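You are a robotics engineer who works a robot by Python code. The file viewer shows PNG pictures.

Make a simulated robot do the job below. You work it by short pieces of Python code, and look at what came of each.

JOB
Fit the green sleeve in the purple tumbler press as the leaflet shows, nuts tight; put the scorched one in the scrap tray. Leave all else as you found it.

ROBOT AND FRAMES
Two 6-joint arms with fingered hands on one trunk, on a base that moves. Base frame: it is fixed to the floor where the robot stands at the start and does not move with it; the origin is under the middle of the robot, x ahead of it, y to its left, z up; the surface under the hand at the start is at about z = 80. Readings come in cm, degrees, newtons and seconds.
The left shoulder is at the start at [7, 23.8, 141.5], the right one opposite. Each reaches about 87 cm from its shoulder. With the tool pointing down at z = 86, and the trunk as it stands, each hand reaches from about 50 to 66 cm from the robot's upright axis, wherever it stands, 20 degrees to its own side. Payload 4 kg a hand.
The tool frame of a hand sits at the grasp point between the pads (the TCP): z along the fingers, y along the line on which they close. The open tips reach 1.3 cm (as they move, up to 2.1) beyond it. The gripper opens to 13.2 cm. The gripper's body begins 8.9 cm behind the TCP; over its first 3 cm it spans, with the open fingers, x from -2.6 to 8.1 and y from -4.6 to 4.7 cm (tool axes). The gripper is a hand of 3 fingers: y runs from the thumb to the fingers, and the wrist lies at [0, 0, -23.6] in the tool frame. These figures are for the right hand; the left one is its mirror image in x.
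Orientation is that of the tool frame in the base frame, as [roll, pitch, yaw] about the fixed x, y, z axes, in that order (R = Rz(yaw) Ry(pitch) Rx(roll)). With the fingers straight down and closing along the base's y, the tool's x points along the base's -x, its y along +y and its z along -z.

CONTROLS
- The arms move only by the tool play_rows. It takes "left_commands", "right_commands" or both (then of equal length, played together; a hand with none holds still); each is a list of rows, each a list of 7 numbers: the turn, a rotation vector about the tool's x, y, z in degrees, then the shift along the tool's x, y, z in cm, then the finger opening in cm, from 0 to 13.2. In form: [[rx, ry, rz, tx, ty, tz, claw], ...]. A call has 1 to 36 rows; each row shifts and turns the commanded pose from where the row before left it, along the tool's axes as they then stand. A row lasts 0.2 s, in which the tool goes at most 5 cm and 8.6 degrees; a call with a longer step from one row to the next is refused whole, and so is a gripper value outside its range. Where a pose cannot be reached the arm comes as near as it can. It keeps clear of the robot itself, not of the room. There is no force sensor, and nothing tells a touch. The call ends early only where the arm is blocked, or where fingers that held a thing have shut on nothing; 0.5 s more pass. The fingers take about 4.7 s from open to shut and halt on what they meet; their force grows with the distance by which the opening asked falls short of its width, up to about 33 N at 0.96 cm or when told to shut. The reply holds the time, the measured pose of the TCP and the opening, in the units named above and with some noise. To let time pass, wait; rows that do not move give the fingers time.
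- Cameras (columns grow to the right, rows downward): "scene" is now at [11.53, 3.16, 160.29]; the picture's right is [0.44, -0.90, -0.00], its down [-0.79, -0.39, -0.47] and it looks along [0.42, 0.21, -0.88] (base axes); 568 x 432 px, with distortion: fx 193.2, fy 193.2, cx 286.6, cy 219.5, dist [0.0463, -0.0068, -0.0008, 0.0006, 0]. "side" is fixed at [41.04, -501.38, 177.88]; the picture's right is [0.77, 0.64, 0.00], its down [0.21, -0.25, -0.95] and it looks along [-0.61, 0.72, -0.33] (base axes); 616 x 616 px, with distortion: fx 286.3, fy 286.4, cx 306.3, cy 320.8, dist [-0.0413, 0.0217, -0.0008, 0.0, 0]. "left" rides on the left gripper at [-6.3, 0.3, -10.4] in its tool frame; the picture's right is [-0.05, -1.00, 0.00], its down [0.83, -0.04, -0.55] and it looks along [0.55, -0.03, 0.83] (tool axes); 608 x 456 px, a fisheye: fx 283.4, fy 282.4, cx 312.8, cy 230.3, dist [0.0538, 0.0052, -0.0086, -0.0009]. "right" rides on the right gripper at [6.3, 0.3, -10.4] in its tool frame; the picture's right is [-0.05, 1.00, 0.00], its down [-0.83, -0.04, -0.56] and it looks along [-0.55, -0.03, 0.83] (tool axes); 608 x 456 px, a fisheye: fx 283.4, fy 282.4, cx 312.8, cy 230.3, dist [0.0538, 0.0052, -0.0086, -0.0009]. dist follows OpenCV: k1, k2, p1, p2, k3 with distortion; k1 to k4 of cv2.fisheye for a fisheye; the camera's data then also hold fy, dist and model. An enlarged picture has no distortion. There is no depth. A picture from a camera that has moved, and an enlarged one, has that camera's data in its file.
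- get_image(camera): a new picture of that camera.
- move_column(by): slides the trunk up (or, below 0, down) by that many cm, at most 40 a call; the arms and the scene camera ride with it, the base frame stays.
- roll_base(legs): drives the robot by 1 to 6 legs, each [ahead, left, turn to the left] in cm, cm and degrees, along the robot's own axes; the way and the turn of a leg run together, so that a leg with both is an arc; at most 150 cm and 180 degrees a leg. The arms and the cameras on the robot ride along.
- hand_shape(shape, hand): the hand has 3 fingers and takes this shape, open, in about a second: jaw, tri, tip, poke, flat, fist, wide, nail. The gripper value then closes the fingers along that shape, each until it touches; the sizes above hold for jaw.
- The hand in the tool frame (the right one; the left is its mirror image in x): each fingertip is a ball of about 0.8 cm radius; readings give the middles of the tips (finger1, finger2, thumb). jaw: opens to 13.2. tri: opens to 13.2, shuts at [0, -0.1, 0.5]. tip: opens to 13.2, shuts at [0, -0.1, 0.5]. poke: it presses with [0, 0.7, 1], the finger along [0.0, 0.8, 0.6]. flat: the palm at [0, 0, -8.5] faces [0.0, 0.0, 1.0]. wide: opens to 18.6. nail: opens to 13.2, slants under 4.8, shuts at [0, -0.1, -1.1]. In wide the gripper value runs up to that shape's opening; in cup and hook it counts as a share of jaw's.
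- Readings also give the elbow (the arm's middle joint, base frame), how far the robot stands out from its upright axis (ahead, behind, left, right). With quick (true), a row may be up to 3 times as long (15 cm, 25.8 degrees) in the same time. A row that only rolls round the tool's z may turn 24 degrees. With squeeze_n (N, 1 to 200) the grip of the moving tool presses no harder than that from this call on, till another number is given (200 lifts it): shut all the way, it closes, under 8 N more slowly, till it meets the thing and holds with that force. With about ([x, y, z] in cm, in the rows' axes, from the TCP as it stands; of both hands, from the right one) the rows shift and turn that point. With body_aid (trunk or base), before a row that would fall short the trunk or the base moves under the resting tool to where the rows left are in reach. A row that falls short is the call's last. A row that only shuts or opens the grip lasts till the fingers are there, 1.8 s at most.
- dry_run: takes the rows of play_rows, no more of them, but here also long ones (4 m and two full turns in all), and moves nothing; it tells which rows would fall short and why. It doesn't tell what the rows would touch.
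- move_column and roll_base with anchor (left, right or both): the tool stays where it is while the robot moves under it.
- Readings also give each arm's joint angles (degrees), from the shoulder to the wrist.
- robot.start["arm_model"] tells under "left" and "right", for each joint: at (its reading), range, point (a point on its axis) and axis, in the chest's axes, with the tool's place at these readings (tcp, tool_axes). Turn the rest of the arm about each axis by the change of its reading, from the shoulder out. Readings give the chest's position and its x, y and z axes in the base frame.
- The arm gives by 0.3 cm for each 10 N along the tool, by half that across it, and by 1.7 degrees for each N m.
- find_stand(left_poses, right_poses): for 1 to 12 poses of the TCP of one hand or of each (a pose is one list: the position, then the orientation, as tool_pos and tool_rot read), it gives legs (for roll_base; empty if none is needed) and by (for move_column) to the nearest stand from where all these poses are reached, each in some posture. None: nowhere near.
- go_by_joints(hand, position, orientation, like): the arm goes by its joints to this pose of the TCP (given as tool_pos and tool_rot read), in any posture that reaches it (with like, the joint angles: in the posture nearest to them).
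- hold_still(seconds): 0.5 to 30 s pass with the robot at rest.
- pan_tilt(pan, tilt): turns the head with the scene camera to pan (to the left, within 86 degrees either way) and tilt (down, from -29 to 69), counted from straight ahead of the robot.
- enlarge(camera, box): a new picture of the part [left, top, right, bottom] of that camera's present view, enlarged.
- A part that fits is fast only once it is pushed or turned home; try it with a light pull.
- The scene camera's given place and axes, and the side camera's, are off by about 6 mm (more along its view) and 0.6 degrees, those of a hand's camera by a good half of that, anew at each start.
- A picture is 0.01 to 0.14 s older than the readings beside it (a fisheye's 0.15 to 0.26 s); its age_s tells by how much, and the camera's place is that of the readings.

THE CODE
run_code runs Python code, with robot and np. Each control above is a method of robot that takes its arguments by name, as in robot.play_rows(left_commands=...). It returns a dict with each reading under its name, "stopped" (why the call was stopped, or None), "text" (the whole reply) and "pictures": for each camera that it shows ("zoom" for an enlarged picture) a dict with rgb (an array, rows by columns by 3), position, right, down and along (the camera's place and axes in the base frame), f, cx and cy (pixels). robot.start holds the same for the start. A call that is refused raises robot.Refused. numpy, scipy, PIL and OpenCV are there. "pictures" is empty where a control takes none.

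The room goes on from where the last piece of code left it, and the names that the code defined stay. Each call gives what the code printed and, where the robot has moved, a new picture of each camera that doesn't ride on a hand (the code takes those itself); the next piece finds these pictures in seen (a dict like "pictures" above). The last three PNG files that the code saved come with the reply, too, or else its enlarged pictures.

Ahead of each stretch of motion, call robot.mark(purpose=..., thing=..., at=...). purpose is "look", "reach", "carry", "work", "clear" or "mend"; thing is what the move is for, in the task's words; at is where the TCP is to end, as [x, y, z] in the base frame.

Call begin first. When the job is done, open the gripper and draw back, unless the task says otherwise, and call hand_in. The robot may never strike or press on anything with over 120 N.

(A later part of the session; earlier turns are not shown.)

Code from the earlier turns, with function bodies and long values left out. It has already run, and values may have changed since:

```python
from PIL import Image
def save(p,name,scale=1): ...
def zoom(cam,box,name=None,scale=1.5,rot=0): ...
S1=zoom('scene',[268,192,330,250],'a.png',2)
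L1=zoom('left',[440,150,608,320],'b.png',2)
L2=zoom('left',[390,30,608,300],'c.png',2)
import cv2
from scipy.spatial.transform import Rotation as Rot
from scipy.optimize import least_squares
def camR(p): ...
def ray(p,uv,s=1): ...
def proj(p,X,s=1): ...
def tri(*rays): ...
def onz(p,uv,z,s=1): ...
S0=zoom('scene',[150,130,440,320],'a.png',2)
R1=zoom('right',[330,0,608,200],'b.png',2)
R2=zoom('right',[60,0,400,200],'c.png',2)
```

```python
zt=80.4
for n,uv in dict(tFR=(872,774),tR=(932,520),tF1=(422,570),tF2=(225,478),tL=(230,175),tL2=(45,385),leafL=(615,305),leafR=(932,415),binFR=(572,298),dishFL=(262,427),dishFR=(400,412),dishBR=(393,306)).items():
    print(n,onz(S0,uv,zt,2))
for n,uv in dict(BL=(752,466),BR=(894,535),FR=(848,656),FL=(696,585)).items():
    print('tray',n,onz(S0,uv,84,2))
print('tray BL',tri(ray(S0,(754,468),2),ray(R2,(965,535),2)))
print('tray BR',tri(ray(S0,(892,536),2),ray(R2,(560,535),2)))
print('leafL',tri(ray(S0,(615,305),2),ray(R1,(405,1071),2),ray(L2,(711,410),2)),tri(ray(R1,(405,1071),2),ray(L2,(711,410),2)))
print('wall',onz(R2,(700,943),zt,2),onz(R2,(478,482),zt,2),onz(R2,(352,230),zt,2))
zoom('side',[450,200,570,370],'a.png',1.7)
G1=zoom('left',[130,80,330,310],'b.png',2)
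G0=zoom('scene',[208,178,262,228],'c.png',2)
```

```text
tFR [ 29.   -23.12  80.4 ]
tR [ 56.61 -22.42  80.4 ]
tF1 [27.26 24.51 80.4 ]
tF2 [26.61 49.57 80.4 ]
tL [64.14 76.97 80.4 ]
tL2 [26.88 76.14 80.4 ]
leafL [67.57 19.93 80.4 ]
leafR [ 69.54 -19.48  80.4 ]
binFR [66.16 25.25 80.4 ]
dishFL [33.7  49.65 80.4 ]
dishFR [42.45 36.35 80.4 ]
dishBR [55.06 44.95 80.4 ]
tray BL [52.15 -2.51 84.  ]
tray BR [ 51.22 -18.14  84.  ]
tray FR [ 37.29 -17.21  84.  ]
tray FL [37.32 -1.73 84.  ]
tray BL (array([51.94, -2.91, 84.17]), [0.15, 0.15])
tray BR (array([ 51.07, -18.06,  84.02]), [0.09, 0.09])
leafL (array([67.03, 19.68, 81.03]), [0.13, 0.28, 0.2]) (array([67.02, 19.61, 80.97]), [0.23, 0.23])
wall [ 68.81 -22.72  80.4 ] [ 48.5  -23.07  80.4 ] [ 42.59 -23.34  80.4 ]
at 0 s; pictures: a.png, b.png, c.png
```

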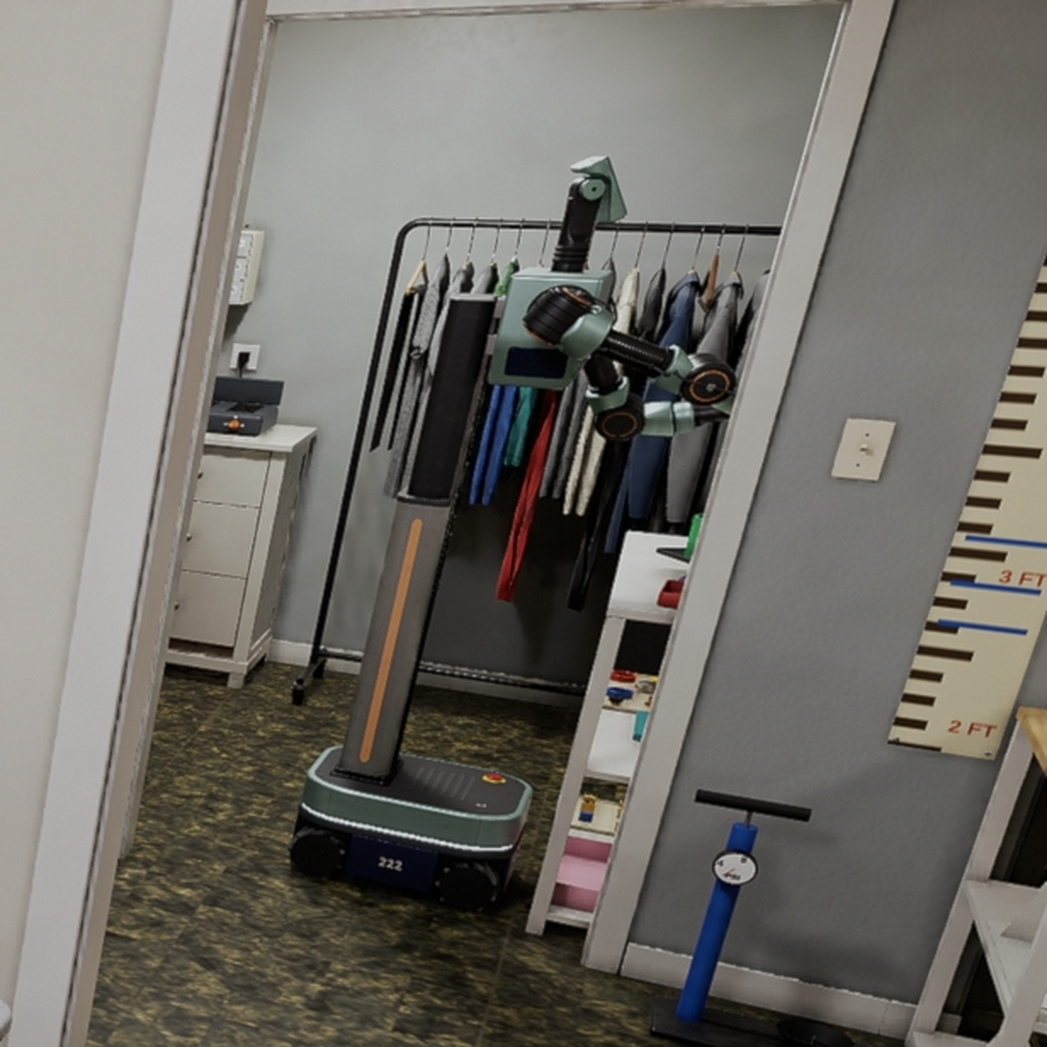

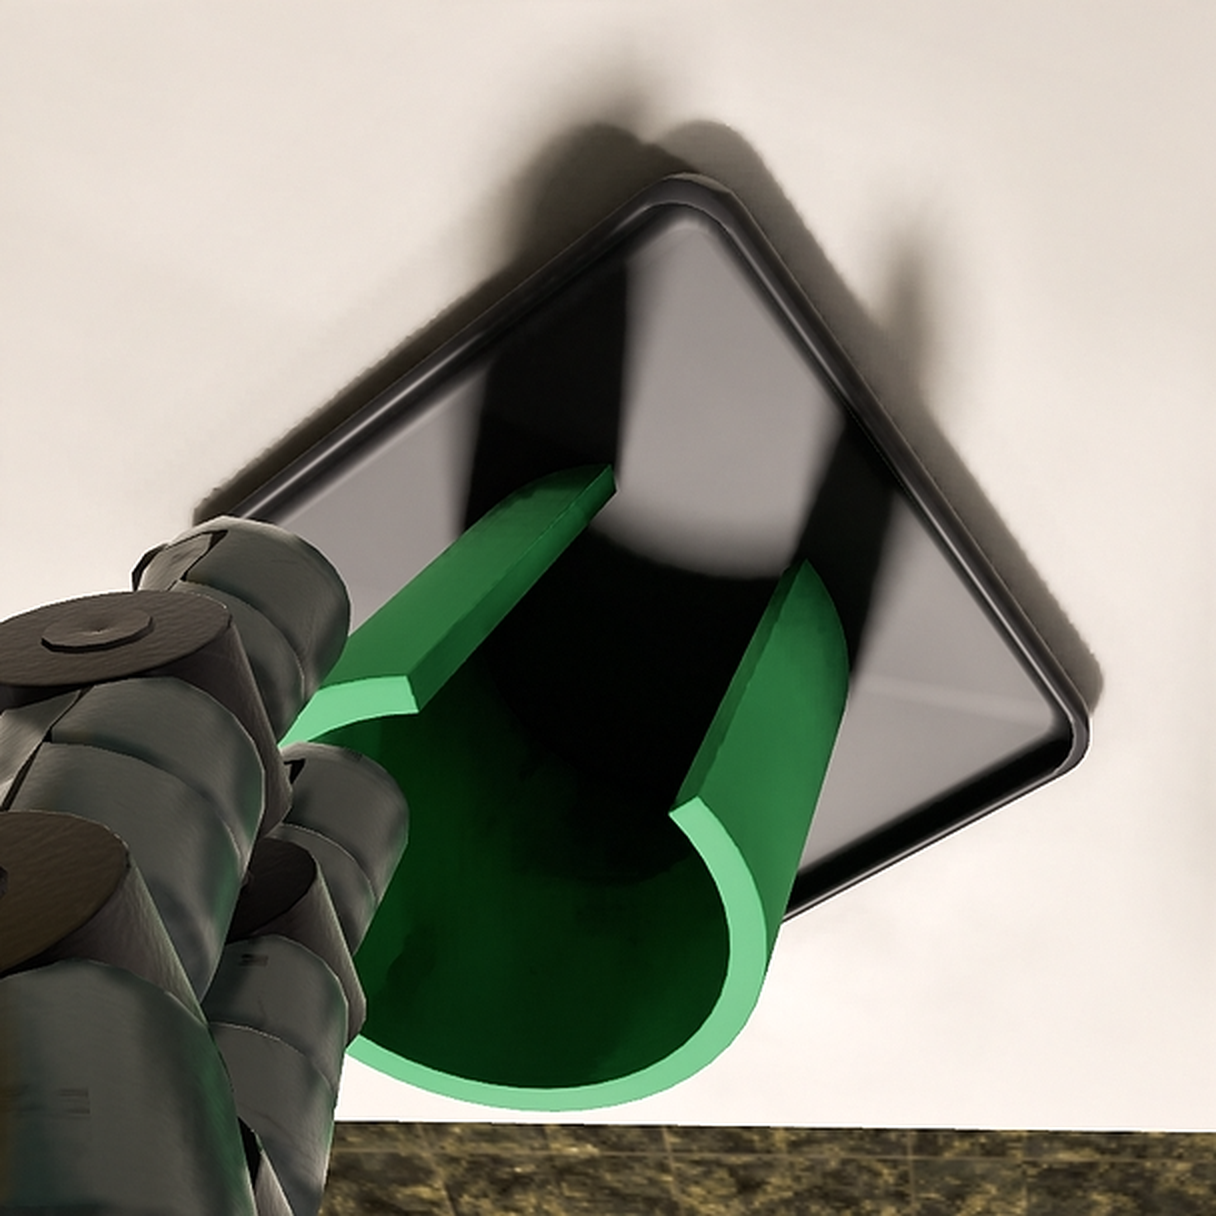

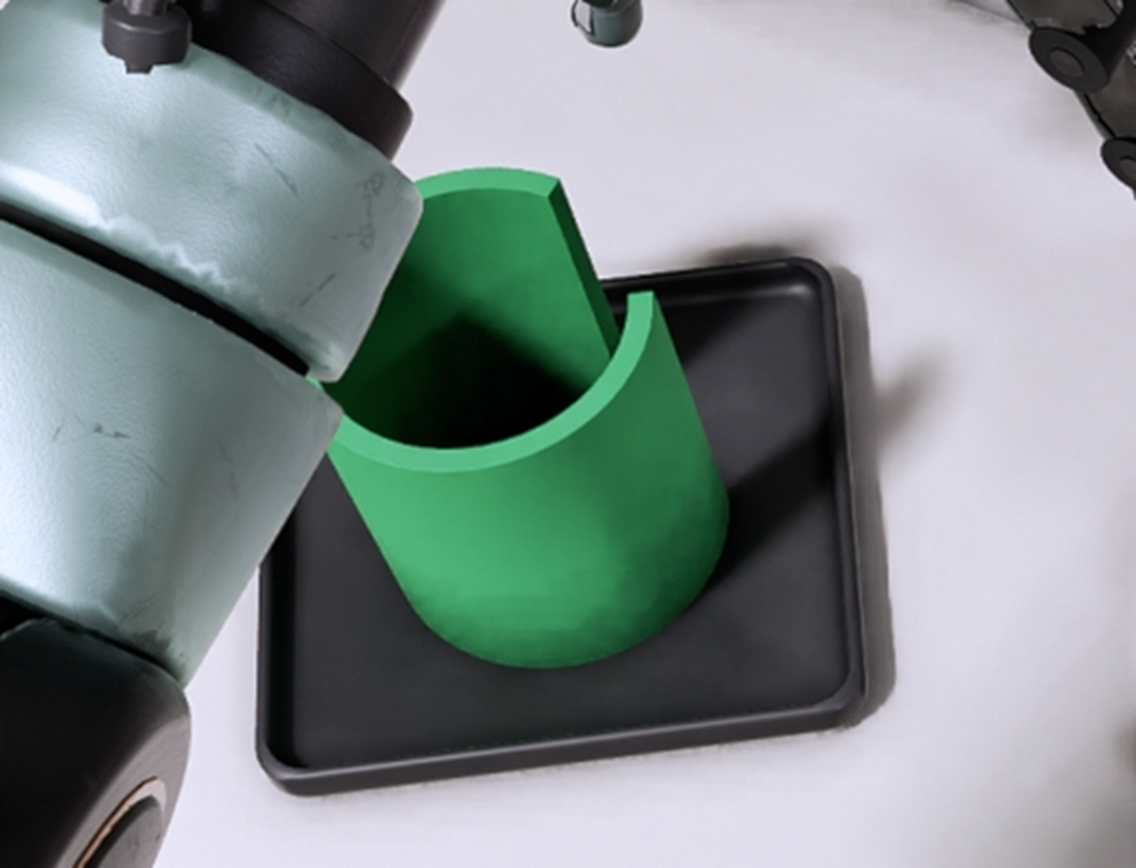

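```python
for n,a,b in [('Lo',(559,178),(409,677)),('Li',(550,196),(417,712)),('Ro',(653,292),(699,797)),('Ri',(628,295),(670,813))]:
    print(n,tri(ray(G0,a,2),ray(G1,b,2)))
def circ(P):
    P=np.array(P)[:,:2];A=np.c_[2*P,np.ones(len(P))];s=np.linalg.lstsq(A,(P**2).sum(1),rcond=None)[0]
    r=np.sqrt(s[2]+s[0]**2+s[1]**2);return s[:2],round(r,3),round(np.std(np.linalg.norm(P-s[:2],axis=1)),3)
zg=tri(ray(G0,(653,292),2),ray(G1,(699,797),2))[0][2]
print(circ([onz(G1,u,zg,2) for u in [(409,677),(699,797),(766,950),(550,1111),(350,1050),(320,688)]]))
print(circ([onz(G1,u,zg,2) for u in [(417,712),(670,813),(729,945),(550,1088),(362,1035)]]))
for z in (81,81.3,81.6): print(z,onz(G1,(609,464),z,2),onz(G1,(806,559),z,2))
print('ring in',circ([onz(S1,u,93.3,2) for u in [(505,446),(402,377),(386,315),(535,186),(690,318),(620,430)]]))
print('ring out',circ([onz(S1,u,93.3,2) for u in [(491,495),(352,400),(329,310),(535,139),(747,325),(672,461),(408,173)]]))
print('tabs',[onz(S1,u,93.3,2) for u in [(247,174),(782,537),(844,464)]])

AM=robot.start['arm_model']
def fk(hand,q,full=False):
    m=AM[hand];R=np.eye(3);t=np.zeros(3);pts=[]
    for i in range(7):
        ax=np.array(m['axis'][i]);p=np.array(m['point'][i])
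        pts.append(R@p+t)
        if np.linalg.norm(ax)<.5: continue
        Ri=Rot.from_rotvec(ax/np.linalg.norm(ax)*np.radians(q[i]-m['at'][i])).as_matrix()
        t=R@(p-Ri@p)+t;R=R@Ri
    P=R@np.array(m['tcp'])+t;T=R@np.array(m['tool_axes']).T
    return (P,T,pts) if full else (P,T)
def Rdown(yaw): # yaw=0: tool x = -X, y=+Y
    return Rot.from_euler('z',yaw,degrees=True).as_matrix()@np.diag([-1.,1,-1])
def ik(hand,P,T,q0=None,chest=np.array([0.43,0.14,141.32]),head=0):
    Rc=Rot.from_euler('z',head,degrees=True).as_matrix()
    Pc=Rc.T@(np.array(P)-chest);Tc=Rc.T@T
    m=AM[hand];idx=[0,1,3,4,5,6]
    q0=np.array(m['at'] if q0 is None else q0,float)
    def f(x):
        q=np.zeros(7);q[idx]=x;p,t=fk(hand,q)
        return np.r_[p-Pc,Rot.from_matrix(t@Tc.T).as_rotvec()*30]
    s=least_squares(f,q0[idx]);q=np.zeros(7);q[idx]=s.x
    rg=np.array(m['range']);mar=np.minimum(q-rg[:,0],rg[:,1]-q)[[0,1,3,4,5]].min()
    return q,round(np.linalg.norm(s.fun),2),round(mar,1)
tg=dict(A=(49.5,23.5,95),B=(46.6,9.4,95),Bup=(46.6,9.4,101),C=(48,16.4,92),Cup=(48,16.4,106),G=(44,47,90),Gup=(44,47,104),T=(44.5,-10,91),Tup=(44.5,-10,100),tabl=(36,25,82),tab2=(56,33,82))
for ch in ([0.43,0.14,149],[-5,-8,149],[-10,-16,149],[-12,-18,149]):
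    print(ch)
    for k,p in tg.items(): print('  ',k,*ik('left',p,Rdown(0),chest=np.array(ch)))
```

```text
Lo (array([48.47, 47.13, 90.62]), [0.09, 0.09])
Li (array([47.89, 47.08, 90.64]), [0.03, 0.03])
Ro (array([46.53, 43.  , 90.67]), [0.11, 0.11])
Ri (array([46.18, 43.51, 90.65]), [0.12, 0.12])
(array([43.87, 46.71]), np.float64(4.684), np.float64(0.034))
(array([43.86, 46.75]), np.float64(4.09), np.float64(0.022))
81 [48.65 46.92 81.  ] [46.69 42.81 81.  ]
81.3 [48.75 46.81 81.3 ] [46.81 42.76 81.3 ]
81.6 [48.85 46.7  81.6 ] [46.94 42.7  81.6 ]
ring in (array([47.8 , 16.52]), np.float64(4.055), np.float64(0.015))
ring out (array([47.83, 16.54]), np.float64(5.572), np.float64(0.019))
tabs [array([48.31, 25.51, 93.3 ]), array([44.61,  8.14, 93.3 ]), array([47.27,  7.5 , 93.3 ])]
[0.43, 0.14, 149]
   A [ 14.14  -0.41   0.    80.84  -0.34 -95.17  90.07] 0.0 19.8
   B [  9.72 -21.35   0.    81.8  -20.97 -92.26  92.98] 0.0 1.6
   Bup [  10.13  -24.79    0.     91.35  -24.83 -101.55   89.43] 0.0 -1.8
   C [ 11.92 -10.14   0.    77.19  -9.85 -89.5   92.23] 0.0 12.9
   Cup [  14.73  -14.1     0.     98.65  -14.78 -113.3    87.74] 0.0 1.7
   G [  8.95  29.56   0.    67.21  29.79 -79.28  78.77] 0.0 35.7
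   Gup [  5.74  42.67   0.    91.43  42.85 -96.97  90.98] 0.0 18.0
   T [ 20.38 -36.66   0.    44.65 -35.65 -73.27 116.3 ] 0.0 -13.7
   Tup [ 13.09 -45.36   0.    66.3  -43.89 -86.28 106.65] 0.0 -22.4
   tabl [ -6.57   1.72   0.    80.94   1.84 -74.56  89.7 ] 0.0 24.7
   tab2 [ 42.42   7.97   0.    10.75   7.3  -52.    80.26] 1.97 8.8
[-5, -8, 149]
   A [ 25.8    9.22   0.    63.03   8.34 -89.33  85.83] 0.0 25.7
   B [ 19.38  -8.12   0.    72.84  -7.59 -92.56  92.39] 0.0 14.9
   Bup [  19.88   -9.23    0.     82.89   -8.83 -103.05   91.18] 0.0 12.0
   C [ 22.6    0.88   0.    63.43   0.88 -86.22  89.6 ] 0.0 23.9
   Cup [  24.14    1.19    0.     86.68    1.23 -111.     89.95] 0.0 4.0
   G [ 37.58  30.11   0.    21.59  25.84 -65.8   59.2 ] 0.0 19.6
   Gup [ 23.6   40.45   0.    64.48  36.57 -93.69  73.74] 0.0 21.3
   T [ 25.26 -27.38   0.    46.92 -25.22 -76.45 108.83] 0.0 -4.4
   Tup [ 20.66 -33.29   0.    67.86 -30.82 -92.01 101.94] 0.0 -10.3
   tabl [  4.28  11.47   0.    67.37  12.08 -72.31  85.37] 0.0 34.5
   tab2 [ 44.32  13.77   0.    10.75  11.59 -50.33  73.82] 6.81 8.8
[-10, -16, 149]
   A [ 45.27  15.01   0.    28.51  10.9  -75.24  76.36] 0.0 26.5
   B [ 29.91   1.95   0.    57.61   1.75 -87.73  88.95] 0.0 25.0
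   Bup [ 29.41   2.19   0.    69.26   1.99 -98.88  89.22] 0.0 16.1
   C [ 37.39   8.59   0.    38.66   7.06 -76.66  83.09] 0.0 31.6
   Cup [  34.2    10.99    0.     69.38    9.4  -104.09   86.04] 0.0 10.9
   G [ 45.37  33.3    0.    10.76  25.09 -57.68  53.18] 6.07 8.8
   Gup [ 58.56  37.22   0.    10.75  18.91 -74.49  52.17] 1.14 8.8
   T [ 32.67 -17.81   0.    41.37 -15.29 -76.   103.66] 0.0 5.2
   Tup [ 28.22 -21.33   0.    64.14 -18.64 -94.05  99.15] 0.0 1.7
   tabl [ 19.23  17.76   0.    43.99  18.51 -65.49  76.  ] 0.0 40.8
   tab2 [ 45.77  18.54   0.    10.75  14.56 -48.25  68.87] 12.03 8.8
[-12, -18, 149]
   A [ 55.03  15.9    0.    10.75   9.79 -66.05  73.02] 1.18 8.8
   B [ 35.31   3.9    0.    48.63   3.26 -84.2   87.4 ] 0.0 26.9
   Bup [ 33.9    4.35   0.    61.86   3.69 -96.01  87.94] 0.0 19.0
   C [ 52.33   9.71   0.    10.75   6.64 -63.76  79.32] 0.08 8.8
   Cup [  39.08   12.41    0.     60.76    9.81 -100.55   83.88] 0.0 14.4
   G [ 46.08  33.79   0.    10.76  24.8  -56.46  52.97] 8.12 8.8
   Gup [ 59.04  37.56   0.    10.76  18.66 -72.58  51.94] 3.28 8.8
   T [ 38.19 -15.1    0.    33.23 -12.27 -72.96 103.15] 0.0 7.9
   Tup [ 32.09 -17.99   0.    59.47 -15.09 -92.94  99.03] 0.0 5.0
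   tabl [ 28.51  18.43   0.    28.62  18.75 -60.    71.27] 0.0 26.6
   tab2 [ 46.37  19.45   0.    10.75  14.9  -47.49  68.04] 13.92 8.8
at 0 s; pictures: none, as the robot has not moved
```

```python
tg=dict(A=(49.5,23.5,94.5),Aup=(49.5,23.5,100),B=(46.6,9.4,95),Bup=(46.6,9.4,100),C=(48,16.4,91),Cup=(48,16.4,105.5),G=(43.9,46.7,89.5),Gup=(43.9,40,105),T=(45,-9,90.5),Tup=(45,-8.5,96),ring=(35.5,31,82),nut=(35,8,82))
res=[]
for hd in (0,-10):
  for x in (-8,-5,-2,0):
    for y in (-4,-8,-12,-14,-16,-18):
      for z in (145,149):
        out={k:ik('left',p,Rdown(0),chest=np.array([x+.6,y,z]),head=hd) for k,p in tg.items() if k in('G','T','Tup','ring','Cup')}
        sc=min(min(o[2] if o[1]<.05 else -o[1]-5, o[0][3]-16) for o in out.values())
        res.append((round(sc,1),hd,x,y,z,{k:(o[2],o[1],round(o[0][3])) for k,o in out.items()}))
res.sort(key=lambda r:-r[0])
for r_ in res[:10]: print(r_[:5],{k:tuple(float(a) for a in v) for k,v in r_[5].items()})
print(robot.find_stand(left_poses=[list(p)+[180,0,180] for p in tg.values()])['text'])
```

```text
(np.float64(9.3), -10, 0, -18, 145) {'Cup': (11.7, 0.0, 109.0), 'G': (32.6, 0.0, 35.0), 'T': (10.5, 0.0, 94.0), 'Tup': (9.3, 0.0, 103.0), 'ring': (43.2, 0.0, 77.0)}
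(np.float64(7.5), -10, 0, -16, 149) {'Cup': (11.8, 0.0, 106.0), 'G': (23.6, 0.0, 26.0), 'T': (9.2, 0.0, 85.0), 'Tup': (7.5, 0.0, 96.0), 'ring': (48.9, 0.0, 69.0)}
(np.float64(6.2), -10, -2, -14, 149) {'Cup': (8.2, 0.0, 103.0), 'G': (26.0, 0.0, 28.0), 'T': (7.9, 0.0, 79.0), 'Tup': (6.2, 0.0, 90.0), 'ring': (52.4, 0.0, 69.0)}
(np.float64(6.0), -10, -2, -16, 145) {'Cup': (6.0, 0.0, 106.0), 'G': (34.7, 0.0, 37.0), 'T': (9.0, 0.0, 89.0), 'Tup': (7.5, 0.0, 98.0), 'ring': (47.4, 0.0, 77.0)}
(np.float64(5.9), -10, -2, -18, 145) {'Cup': (9.0, 0.0, 104.0), 'G': (19.9, 0.0, 22.0), 'T': (11.9, 0.0, 90.0), 'Tup': (9.9, 0.0, 99.0), 'ring': (47.9, 0.0, 74.0)}
(np.float64(5.6), -10, 0, -16, 145) {'Cup': (7.9, 0.0, 110.0), 'G': (42.3, 0.0, 44.0), 'T': (7.4, 0.0, 93.0), 'Tup': (5.6, 0.0, 102.0), 'ring': (42.8, 0.0, 80.0)}
(np.float64(4.4), -10, 0, -14, 149) {'Cup': (9.0, 0.0, 107.0), 'G': (36.0, 0.0, 38.0), 'T': (6.5, 0.0, 83.0), 'Tup': (4.4, 0.0, 94.0), 'ring': (48.3, 0.0, 73.0)}
(np.float64(4.1), -10, -8, -8, 149) {'Cup': (5.2, 0.0, 90.0), 'G': (23.3, 0.0, 25.0), 'T': (5.8, 0.0, 55.0), 'Tup': (4.1, 0.0, 68.0), 'ring': (48.6, 0.0, 65.0)}
(np.float64(3.6), -10, -5, -12, 149) {'Cup': (6.2, 0.0, 97.0), 'G': (17.6, 0.0, 20.0), 'T': (7.7, 0.0, 70.0), 'Tup': (6.0, 0.0, 81.0), 'ring': (51.8, 0.0, 67.0)}
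(np.float64(3.4), -10, -2, -12, 149) {'Cup': (6.0, 0.0, 103.0), 'G': (36.9, 0.0, 39.0), 'T': (5.6, 0.0, 77.0), 'Tup': (3.4, 0.0, 88.0), 'ring': (51.9, 0.0, 72.0)}
legs: None
by: None
at 0 s; pictures: scene, side
```

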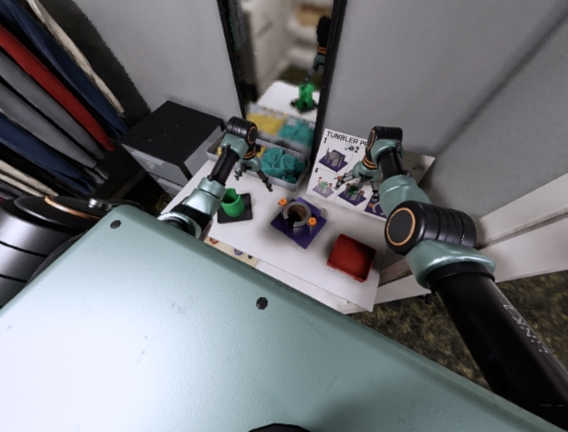

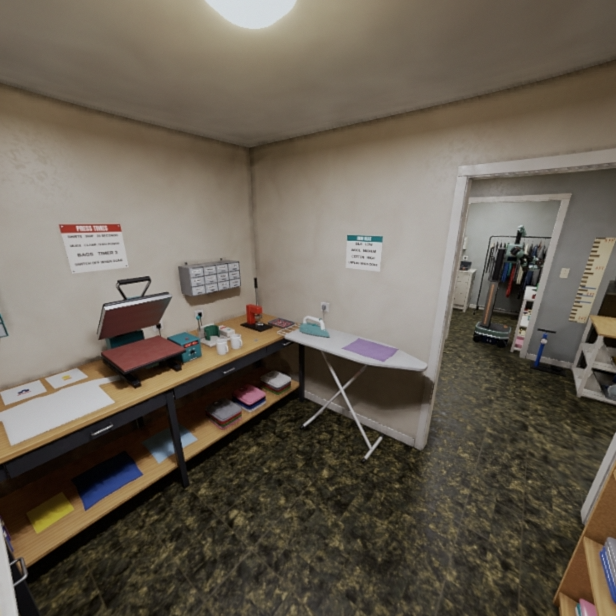

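```python
def RM(e): return Rot.from_euler('xyz',e,degrees=True).as_matrix()
g=robot.get_image(camera='left'); print([k for k in g.keys()])
def rows_from(P0,R0,poses):
    rows=[];P,R=np.array(P0,float),R0
    for (Q,T,c) in poses:
        rv=Rot.from_matrix(R.T@T).as_rotvec(degrees=True); t=R.T@(np.array(Q)-P)
        rows.append([float(x) for x in (*rv,*t,c)]);P,R=np.array(Q,float),T
    return rows
from scipy.interpolate import PchipInterpolator
def smooth(n):
    t=np.arange(1,n+1)/n; return t*t*(3-2*t)*.6+t*.4
P0=np.array(robot.start['right_tool_pos']);R0=RM(robot.start['right_tool_rot'])
poses=[]
q=None
for s in smooth(16):
    Q=P0+(np.array([31,-19,92])-P0)*s
    poses.append((Q,R0,13.2-s*8))
    q,e,m=ik('right',Q,R0,q);print(Q,q,e,m)
rr=rows_from(P0,R0,poses)
d=robot.dry_run(right_commands=rr);print(d['text'])
for k,p in tg.items(): print('  ',k,*ik('left',p,Rdown(0),chest=np.array([-3.0,-14,148.3]),head=-10))
```

```text
['stopped', 'text', 'taken', 'pictures']
[62.91 -1.93 98.31] [ 55.82 -20.9    0.    28.04 -11.65 -86.06 -71.59] 0.0 2.1
[61.46 -2.71 98.03] [ 48.31 -21.37   0.    40.84 -14.1  -91.45 -73.99] 0.0 1.6
[59.66 -3.67 97.67] [ 41.75 -21.87   0.    51.45 -16.29 -95.44 -76.53] 0.0 1.1
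[57.57 -4.79 97.26] [ 35.54 -22.37   0.    61.03 -18.34 -98.59 -79.28] 0.0 0.6
[55.25 -6.03 96.8 ] [  29.52  -22.87    0.     69.86  -20.26 -101.06  -82.2 ] 0.0 0.1
[52.76 -7.36 96.3 ] [  23.66  -23.32    0.     78.04  -21.95 -102.91  -85.21] 0.0 -0.3
[50.15 -8.76 95.79] [  17.96  -23.67    0.     85.59  -23.32 -104.21  -88.22] 0.0 -0.7
[ 47.48 -10.18  95.26] [  12.44  -23.85    0.     92.5   -24.26 -105.01  -91.09] 0.0 -0.8
[ 44.81 -11.61  94.73] [   7.13  -23.79    0.     98.77  -24.68 -105.41  -93.7 ] 0.0 -0.8
[ 42.2  -13.01  94.22] [   2.09  -23.43    0.    104.36  -24.51 -105.49  -95.92] 0.0 -0.4
[ 39.71 -14.34  93.72] [  -2.65  -22.72    0.    109.25  -23.75 -105.35  -97.63] 0.0 0.3
[ 37.39 -15.58  93.26] [  -6.99  -21.65    0.    113.44  -22.46 -105.04  -98.79] 0.0 1.3
[ 35.3  -16.7   92.85] [ -10.89  -20.3     0.    116.9   -20.8  -104.63  -99.38] 0.0 2.7
[ 33.5  -17.66  92.49] [ -14.24  -18.78    0.    119.66  -18.96 -104.17  -99.5 ] 0.0 4.2
[ 32.05 -18.44  92.21] [ -16.95  -17.3     0.    121.74  -17.21 -103.69  -99.3 ] 0.0 5.7
[ 31. -19.  92.] [ -18.92  -16.07    0.    123.14  -15.8  -103.29  -98.99] 0.0 6.9
right hand would fall short: row 1, 2, 3, 4, 5, 6, 7, 8, 9, 10, 11, 12, 13, 14, 15, 16 (row 1: the arm would meet the robot's body; short by 1.2 cm and 0.0 degrees; no clear posture reaches the last pose from here; it does with the base 7.1 cm ahead and 7.1 to the left; it does with the tool turned by [11.0, 11.0, 0.0] degrees about the base axes; with body_aid the robot looks for a place from which the rows are in reach)
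right fingertips at the last pose, as now bent (base frame): [[29.3, -11.7, 91.6], [31.7, -11.7, 91.6], [30.5, -26.6, 91.7]]
   A [  9.83  31.5    0.    75.48  31.07 -87.6   92.46] 0.0 27.4
   Aup [  9.13  36.11   0.    84.57  35.78 -94.93  96.8 ] 0.0 20.1
   B [  6.42  13.27   0.    90.27  13.34 -96.87 100.07] 0.0 18.1
   Bup [   7.36   15.16    0.     97.98   15.66 -105.24  102.17] 0.0 9.8
   C [  8.06  21.25   0.    77.56  21.13 -86.65  95.51] 0.0 28.4
   Cup [   9.53   30.75    0.     99.77   32.08 -108.07  105.26] 0.0 6.9
   G [ 25.29  44.92   0.    20.2   45.64 -63.22  52.02] 0.0 18.2
   Gup [-54.65 109.19   0.    81.07 119.95 -39.28  86.53] 0.0 11.4
   T [ 10.2  -14.27   0.    76.8  -13.98 -87.59 103.22] 0.0 8.7
   Tup [  9.46 -15.78   0.    87.58 -15.62 -97.32 100.67] 0.0 7.2
   ring [-11.09  36.05   0.    68.39  40.92 -62.1   85.76] 0.0 52.9
   nut [-10.38   7.03   0.    85.38   7.23 -75.22  99.39] 0.0 30.0
at 0 s; pictures: scene, side
```

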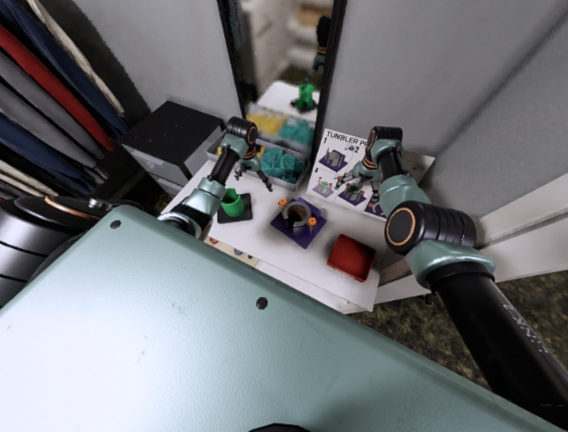

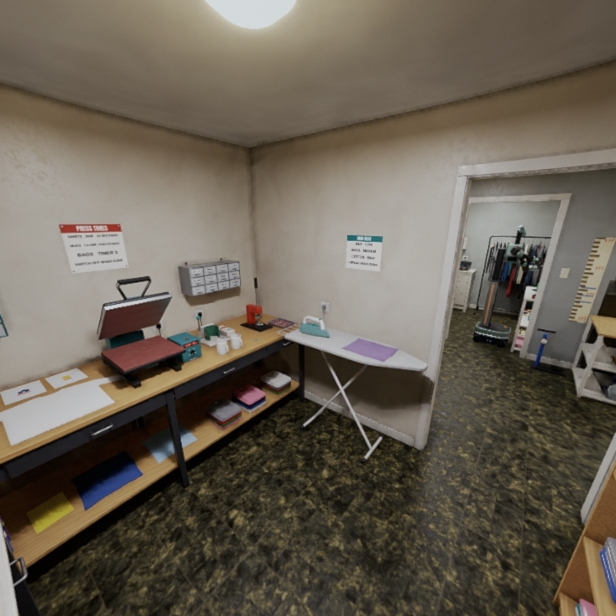

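```python
PL=np.array(robot.start['left_tool_pos']);RL=RM(robot.start['left_tool_rot'])
def reach(hand,Q,T=None):
    P,R=(PL,RL) if hand=='left' else (P0,R0)
    d=robot.dry_run(**{hand+'_commands':rows_from(P,R,[(Q,R if T is None else T,13.2)])})
    return d['text']
for x,z in [(30,86),(38,86),(45,86),(50,86),(55,86),(60,86),(38,98),(45,98),(52,98),(58,98)]:
    for y in range(26,-4,-2):
        t=reach('left',(x,y,z))
        if 'would fall short' in t:
            print(x,z,'fails at y',y,ik('left',(x,y,z),RL)[0],t[:110].replace('\n',' '));break
```

```text
30 86 fails at y 20 [-21.25  -9.95   0.   114.51  -9.13 -93.23  85.89] left hand would fall short: row 1 (row 1: the arm would meet the robot's body; short by 0.3 cm and 0.0 degrees
38 86 fails at y 18 [ -6.75 -11.6    0.   101.69 -11.4  -94.99  87.67] left hand would fall short: row 1 (row 1: the arm would meet the robot's body; short by 1.1 cm and 0.0 degrees
45 86 fails at y 16 [  6.09 -12.23   0.    87.22 -12.01 -93.67  90.6 ] left hand would fall short: row 1 (row 1: the arm would meet the robot's body; short by 2.0 cm and 0.0 degrees
50 86 fails at y 16 [ 15.71 -10.37   0.    75.11  -9.8  -91.34  92.65] left hand would fall short: row 1 (row 1: the arm would meet the robot's body; short by 0.9 cm and 0.0 degrees
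55 86 fails at y 12 [ 27.55 -13.1    0.    56.8  -11.44 -85.35  97.13] left hand would fall short: row 1 (row 1: the arm would meet the robot's body; short by 1.6 cm and 0.0 degrees
60 86 fails at y 6 [ 53.29 -16.07   0.    10.75 -10.21 -65.32 107.28] left hand would fall short: row 1 (row 1: the arm would meet the other arm; short by 1.4 cm and 0.0 degrees; n
38 98 fails at y 26 [  -2.28    6.93    0.    120.2     8.04 -117.96   94.03] left hand would fall short: row 1 (row 1: joint 5 at its end (1 is at the shoulder); short by 3.3 cm and 0.0 d
45 98 fails at y 24 [   9.7     0.58    0.    106.4     0.83 -116.38   90.26] left hand would fall short: row 1 (row 1: joint 5 at its end (1 is at the shoulder); short by 1.3 cm and 0.0 d
52 98 fails at y 16 [  21.71  -12.41    0.     88.28  -12.09 -110.32   90.45] left hand would fall short: row 1 (row 1: the arm would meet the robot's body; short by 1.4 cm and 0.0 degrees
58 98 fails at y 12 [  33.92  -14.62    0.     68.3   -12.21 -103.07   95.53] left hand would fall short: row 1 (row 1: the arm would meet the robot's body; short by 0.8 cm and 0.0 degrees
at 0 s; pictures: scene, side
```

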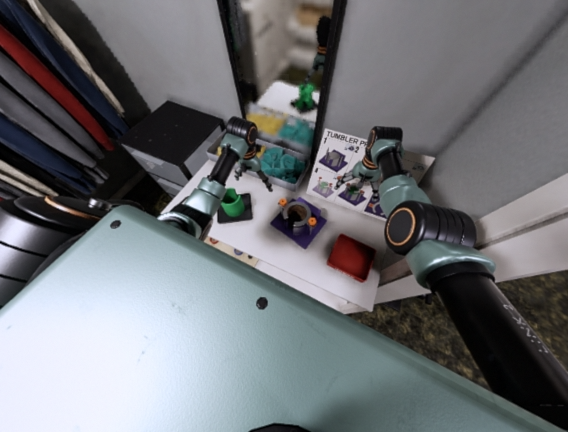

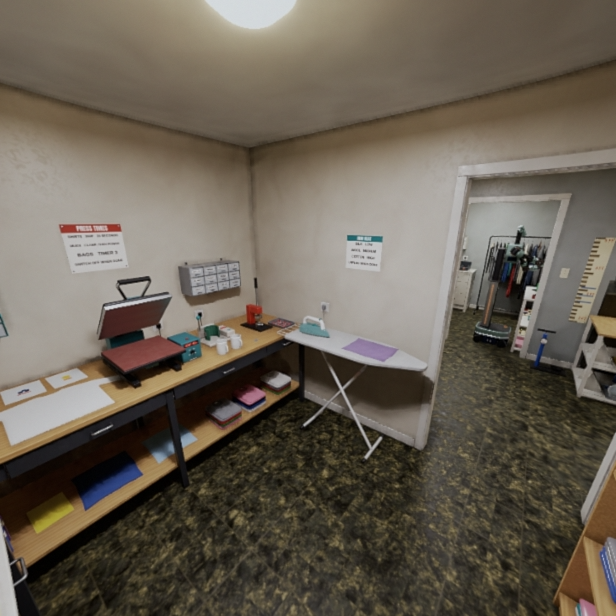

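```python
tg['Gup']=(44,38,103)
res=[]
for hd in (-15,-20,-25):
  for x in (-10,-8,-6,-4):
    for y in (-6,-9,-12,-15,-18):
      for z in (145,148.5):
        out={k:ik('left',p,Rdown(0),chest=np.array([x+.6,y,z]),head=hd) for k,p in tg.items() if k in('G','T','Tup','Cup')}
        sc=min(min(o[2] if o[1]<.05 else -o[1]-5, (o[0][3]-16)/2,o[0][1]+9) for o in out.values())
        res.append((round(sc,1),hd,x,y,z,{k:(round(o[0][1]),round(o[0][3]),round(o[0][5])) for k,o in out.items()}))
res.sort(key=lambda r:-r[0])
for r_ in res[:16]: print(r_)
SB=zoom('side',[465,310,535,360],'a.png',2)
print(proj(SB,[[23.5,-20,0],[-23.5,-20,0],[23.5,20,0],[23.5,-20,25],[-23.5,-20,25],[23.5,20,25],[-23.5,20,25],[28.5,-23,0],[28.5,-23,81]],2))
```

```text
(np.float64(9.4), -25, -8, -12, 145, {'Cup': (70, 104, -83), 'G': (60, 36, -61), 'T': (2, 87, -96), 'Tup': (3, 96, -106)})
(np.float64(8.6), -25, -6, -12, 145, {'Cup': (93, 109, -60), 'G': (63, 44, -58), 'T': (1, 91, -97), 'Tup': (2, 100, -106)})
(np.float64(8.2), -25, -4, -12, 148.5, {'Cup': (78, 109, -69), 'G': (58, 38, -56), 'T': (-1, 88, -91), 'Tup': (0, 98, -101)})
(np.float64(8.1), -25, -10, -9, 145, {'Cup': (55, 101, -97), 'G': (59, 42, -63), 'T': (-1, 79, -94), 'Tup': (0, 89, -104)})
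(np.float64(6.9), -25, -8, -9, 148.5, {'Cup': (54, 102, -92), 'G': (55, 36, -59), 'T': (-2, 77, -89), 'Tup': (-2, 88, -99)})
(np.float64(6.8), -25, -8, -9, 145, {'Cup': (60, 106, -93), 'G': (62, 49, -59), 'T': (-2, 84, -95), 'Tup': (-2, 93, -105)})
(np.float64(6.5), -20, -4, -15, 145, {'Cup': (70, 108, -83), 'G': (59, 38, -62), 'T': (-2, 93, -97), 'Tup': (-2, 102, -107)})
(np.float64(6.5), -25, -6, -12, 148.5, {'Cup': (68, 105, -79), 'G': (56, 29, -58), 'T': (1, 84, -90), 'Tup': (1, 95, -100)})
(np.float64(5.7), -20, -6, -15, 145, {'Cup': (62, 104, -91), 'G': (56, 27, -64), 'T': (-1, 89, -96), 'Tup': (-1, 98, -106)})
(np.float64(5.6), -25, -6, -9, 148.5, {'Cup': (58, 107, -89), 'G': (57, 44, -57), 'T': (-3, 81, -90), 'Tup': (-3, 92, -100)})
(np.float64(4.8), -20, -8, -12, 145, {'Cup': (50, 101, -101), 'G': (55, 35, -66), 'T': (-4, 82, -95), 'Tup': (-4, 91, -104)})
(np.float64(4.8), -25, -10, -6, 148.5, {'Cup': (44, 99, -100), 'G': (53, 40, -61), 'T': (-4, 68, -86), 'Tup': (-4, 80, -97)})
(np.float64(4.5), -25, -10, -6, 145, {'Cup': (48, 102, -103), 'G': (60, 52, -62), 'T': (-5, 76, -93), 'Tup': (-4, 86, -103)})
(np.float64(4.1), -25, -10, -12, 145, {'Cup': (63, 100, -90), 'G': (57, 24, -64), 'T': (3, 82, -95), 'Tup': (4, 92, -105)})
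(np.float64(4.1), -25, -4, -9, 148.5, {'Cup': (63, 111, -84), 'G': (59, 50, -53), 'T': (-5, 85, -90), 'Tup': (-5, 96, -100)})
(np.float64(3.9), -20, -6, -12, 148.5, {'Cup': (49, 102, -96), 'G': (52, 28, -61), 'T': (-5, 79, -89), 'Tup': (-5, 90, -99)})
[[ 735.7   881.6 ]
 [ 121.29  740.66]
 [ 792.22  739.22]
 [ 804.85  610.88]
 [ 174.44  485.01]
 [ 857.86  483.73]
 [ 263.3   373.48]
 [ 801.84  909.39]
 [1044.11  -19.41]]
at 0 s; pictures: a.png
```

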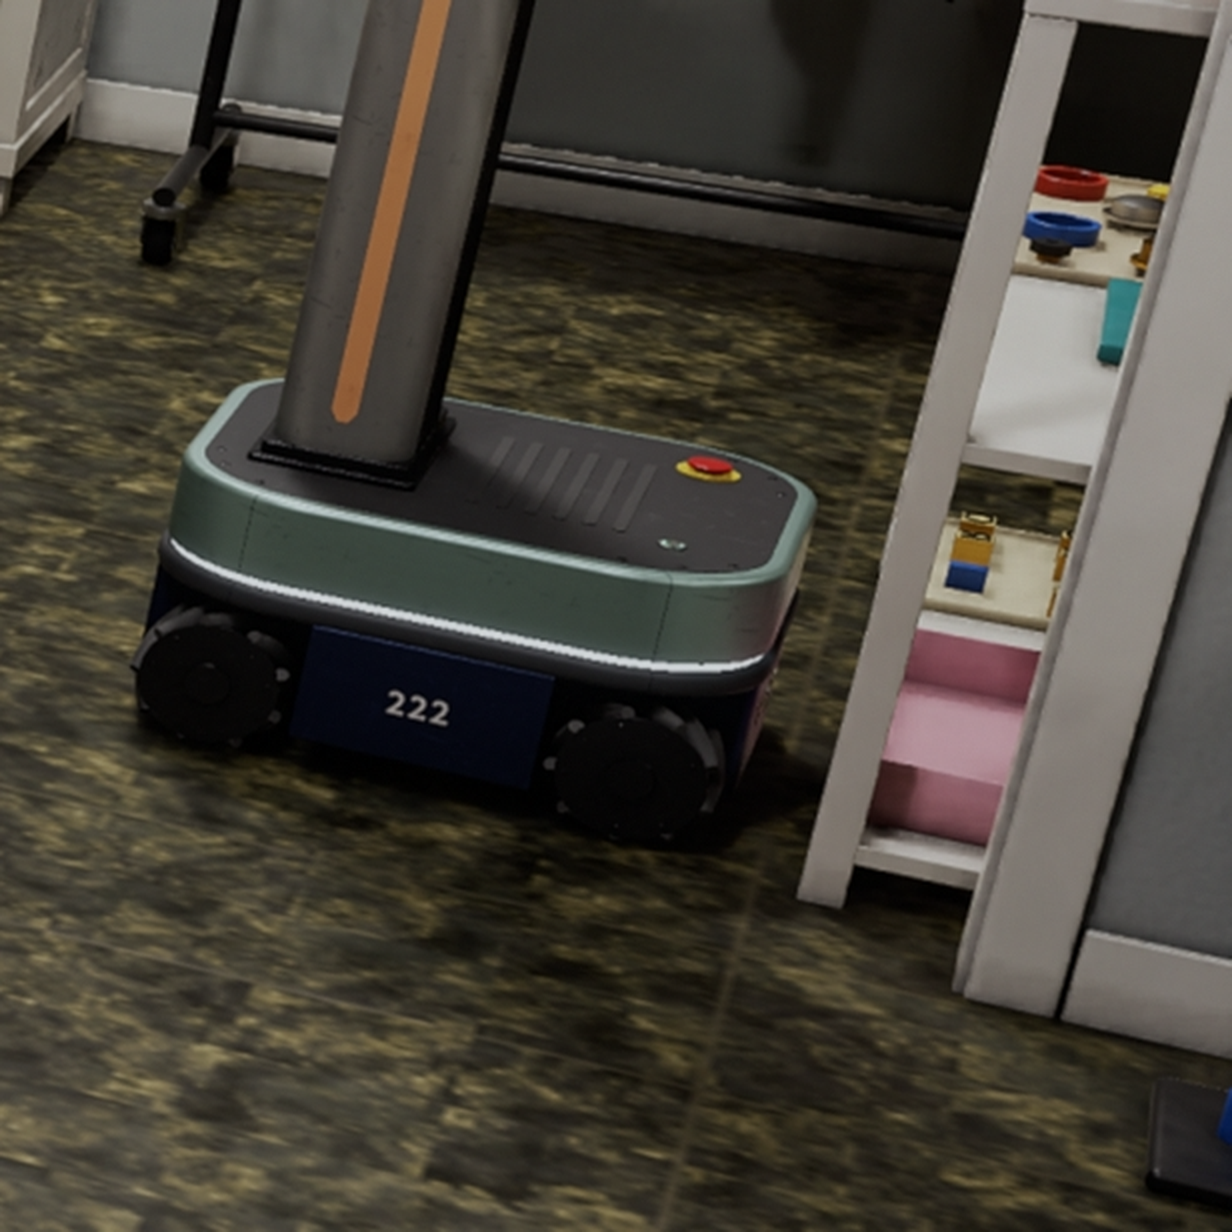

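```python
print('rack wheel',onz(SB,(157,262),0,2),onz(SB,(215,190),0,2),'dresser',onz(SB,(5,210),0,2))
tg['Gup']=(44,42,103);tg['T']=(44.5,-10,90.5);tg['Tup']=(44.5,-10,101)
res=[]
for hd in (15,20,25,30):
  for x in (-14,-12,-10,-8,-6):
    for y in (42,45,48,51,54):
      for z in (146,148.5):
        out={k:ik('right',p,Rdown(0),[15,20,0,80,20,-90,-90],chest=np.array([x+.6,y,z]),head=hd) for k,p in tg.items() if k in('G','T','Cup')}
        sc=min(min(o[2] if o[1]<.05 else -o[1]-5, (o[0][3]-16)/2,o[0][1]+9) for o in out.values())
        res.append((round(sc,1),hd,x,y,z,{k:(round(o[0][1]),round(o[0][3]),round(o[0][5])) for k,o in out.items()}))
res.sort(key=lambda r:-r[0])
for r_ in res[:24]: print(r_)
SL=zoom('scene',[0,0,260,240],'a.png',2)
LL=zoom('left',[0,60,140,400],'b.png',1.5)
```

```text
rack wheel [-51.89 143.35   0.  ] [-52.68 181.16   0.  ] dresser [-70.79 154.87   0.  ]
(np.float64(9.9), 30, -14, 42, 146, {'Cup': (63, 94, -89), 'G': (1, 68, -88), 'T': (59, 39, -63)})
(np.float64(9.8), 30, -12, 45, 146, {'Cup': (82, 98, -70), 'G': (3, 77, -91), 'T': (60, 36, -61)})
(np.float64(9.2), 30, -10, 45, 148.5, {'Cup': (83, 100, -63), 'G': (2, 76, -87), 'T': (58, 34, -58)})
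(np.float64(8.6), 30, -12, 42, 146, {'Cup': (69, 99, -83), 'G': (0, 73, -90), 'T': (62, 47, -59)})
(np.float64(8.6), 30, -12, 42, 148.5, {'Cup': (63, 97, -84), 'G': (0, 67, -85), 'T': (57, 39, -60)})
(np.float64(7.5), 25, -8, 48, 146, {'Cup': (98, 102, -54), 'G': (-2, 84, -92), 'T': (60, 39, -61)})
(np.float64(7.3), 30, -10, 42, 148.5, {'Cup': (69, 101, -78), 'G': (-2, 72, -86), 'T': (59, 47, -56)})
(np.float64(7.2), 30, -10, 42, 146, {'Cup': (79, 104, -73), 'G': (-2, 78, -91), 'T': (65, 54, -55)})
(np.float64(6.5), 25, -10, 48, 146, {'Cup': (70, 97, -82), 'G': (0, 79, -91), 'T': (57, 29, -64)})
(np.float64(6.2), 25, -6, 48, 148.5, {'Cup': (96, 104, -51), 'G': (-3, 83, -88), 'T': (58, 38, -58)})
(np.float64(5.9), 30, -8, 42, 148.5, {'Cup': (79, 106, -68), 'G': (-3, 77, -87), 'T': (62, 53, -52)})
(np.float64(5.6), 25, -8, 48, 148.5, {'Cup': (71, 99, -77), 'G': (-1, 79, -88), 'T': (55, 27, -61)})
(np.float64(5.5), 30, -14, 42, 148.5, {'Cup': (58, 92, -88), 'G': (1, 62, -83), 'T': (55, 27, -61)})
(np.float64(5.1), 25, -10, 45, 146, {'Cup': (62, 99, -90), 'G': (-4, 76, -91), 'T': (59, 44, -63)})
(np.float64(4.5), 25, -14, 42, 146, {'Cup': (47, 91, -101), 'G': (-5, 61, -86), 'T': (54, 37, -67)})
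(np.float64(4.4), 20, -6, 51, 146, {'Cup': (69, 101, -83), 'G': (-5, 86, -93), 'T': (57, 32, -65)})
(np.float64(4.0), 25, -8, 45, 148.5, {'Cup': (62, 101, -85), 'G': (-5, 75, -87), 'T': (57, 43, -60)})
(np.float64(3.8), 25, -14, 42, 148.5, {'Cup': (45, 88, -99), 'G': (-4, 55, -81), 'T': (50, 24, -64)})
(np.float64(3.7), 25, -8, 45, 146, {'Cup': (68, 104, -84), 'G': (-5, 80, -91), 'T': (62, 51, -60)})
(np.float64(3.5), 25, -12, 42, 148.5, {'Cup': (47, 93, -97), 'G': (-5, 61, -83), 'T': (53, 37, -64)})
(np.float64(3.2), 20, -10, 48, 146, {'Cup': (51, 94, -99), 'G': (-6, 74, -90), 'T': (53, 26, -67)})
(np.float64(3.2), 25, -12, 42, 146, {'Cup': (50, 96, -99), 'G': (-6, 67, -88), 'T': (57, 46, -65)})
(np.float64(2.5), 25, -6, 45, 148.5, {'Cup': (69, 106, -79), 'G': (-6, 79, -88), 'T': (59, 49, -57)})
(np.float64(2.4), 30, -14, 45, 146, {'Cup': (70, 93, -82), 'G': (4, 72, -89), 'T': (57, 21, -63)})
at 0 s; pictures: a.png, b.png
```

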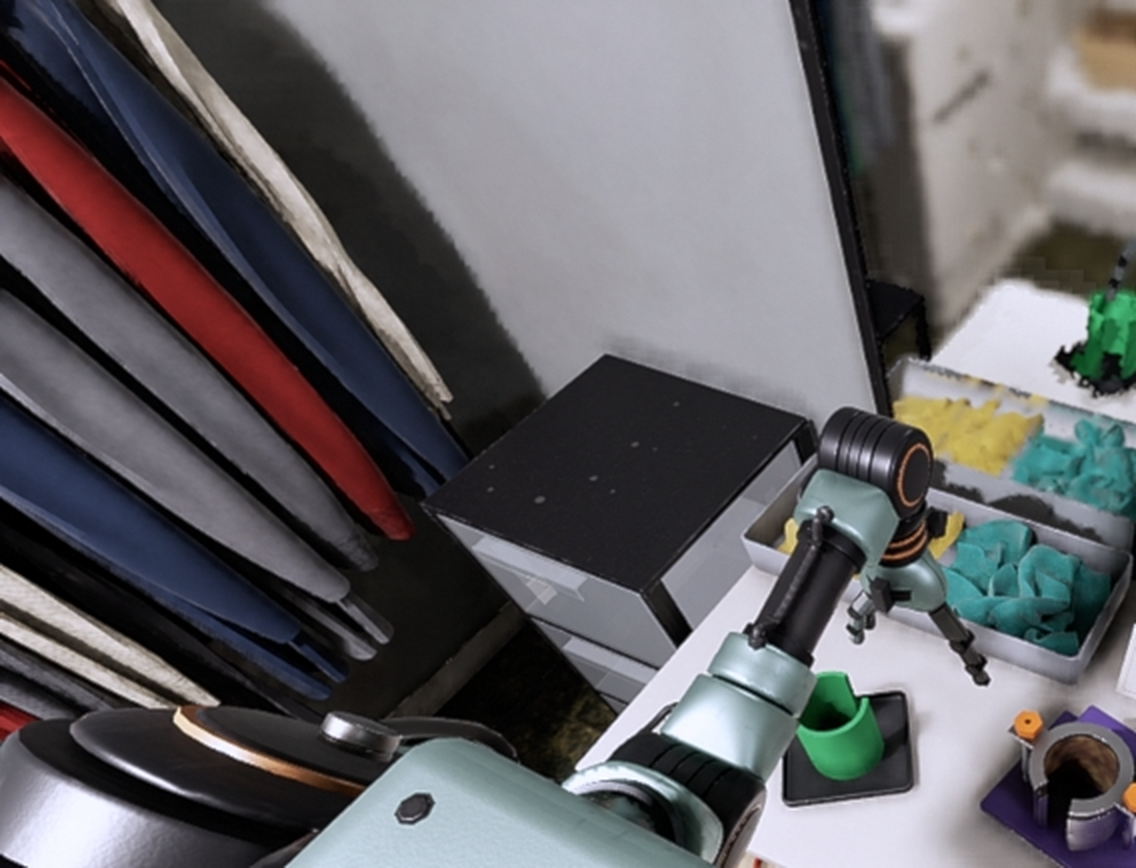

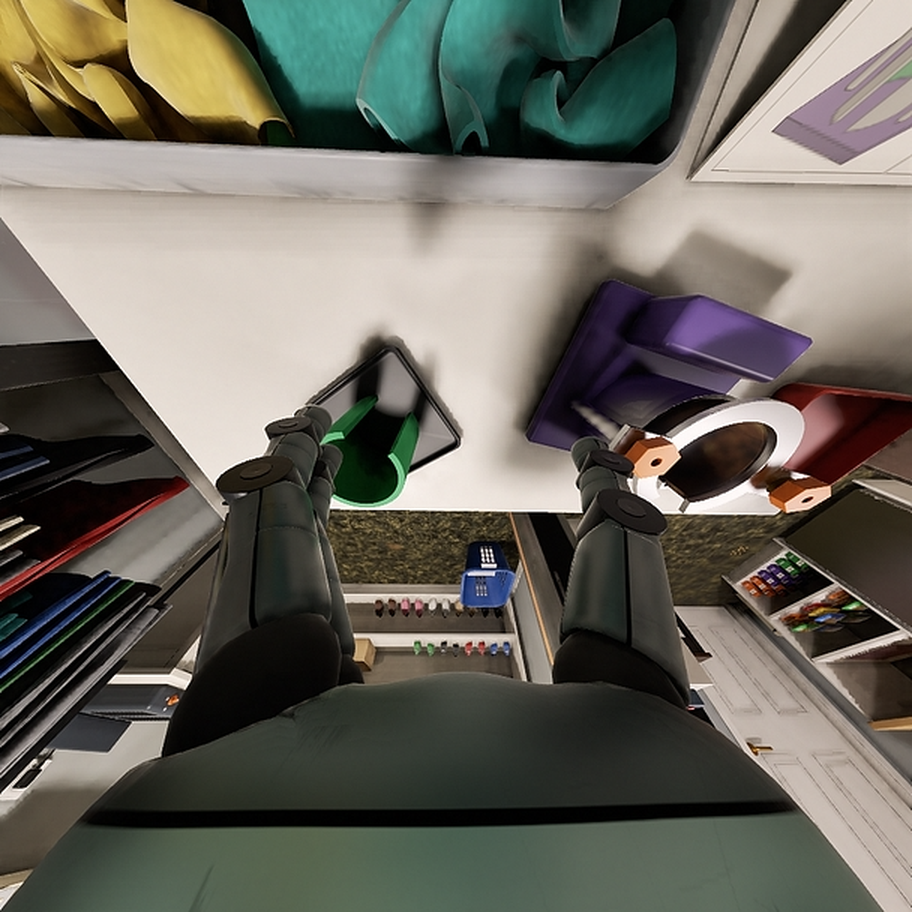

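```python
print('basket',onz(LL,(488,543),0,1.5),'cab',onz(LL,(100,342),81,1.5),onz(LL,(122,375),81,1.5))
assert onz(LL,(488,543),0,1.5)[0]<-50
robot.mark(purpose='reach',thing='left nut of the tumbler press',at=[49.5,23.5,101])
r=robot.move_column(by=6.5)
r=robot.roll_base(legs=[[-10,15,0],[3.96,26.5,27]])
print(r['stopped'])
r=robot.pan_tilt(pan=-50,tilt=55)
print(r['text'])
```

```text
basket [-100.76    2.26    0.  ] cab [52.97 76.06 81.  ] [49.5 76.5 81. ]
None
t: 6.9
left_tool_pos: [16.77, 97.46, 103.33]
left_tool_rot: [-179.9, -0.1, -153.3]
left_opening: 13.18
left_shape: jaw
left_fingertips: [[-1.19, 7.31, 0.5], [1.2, 7.38, 0.49], [-0.05, -7.47, 0.43]]
left_joint angles: [19.8, 21.2, 0.0, 86.7, 20.8, -106.7, 88.8]
left_elbow: [-10.36, 81.55, 120.9]
right_tool_pos: [45.41, 68.67, 105.04]
right_tool_rot: [-179.8, -0.2, -153.3]
right_opening: 13.19
right_shape: jaw
right_fingertips: [[1.15, 7.38, 0.43], [-1.18, 7.43, 0.41], [-0.03, -7.53, 0.35]]
right_joint angles: [60.7, -20.9, 0.0, 20.0, -10.2, -82.5, -70.2]
right_elbow: [24.15, 45.7, 136.06]
trunk travel left (down, up): [-92.6, 1.4]
robot x, y, heading: [-11.99, 41.03, 26.6]
stands out: [68.6, 26.8, 45.5, 30.7]
chest position: [-11.92, 41.41, 147.91]
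chest axes: [[0.8931, 0.4499, -0.0032], [-0.4499, 0.8931, -0.0011], [0.0023, 0.0024, 1.0]]
head pan, tilt: [-50.1, 55.0]
at 7 s; pictures: scene, side
```

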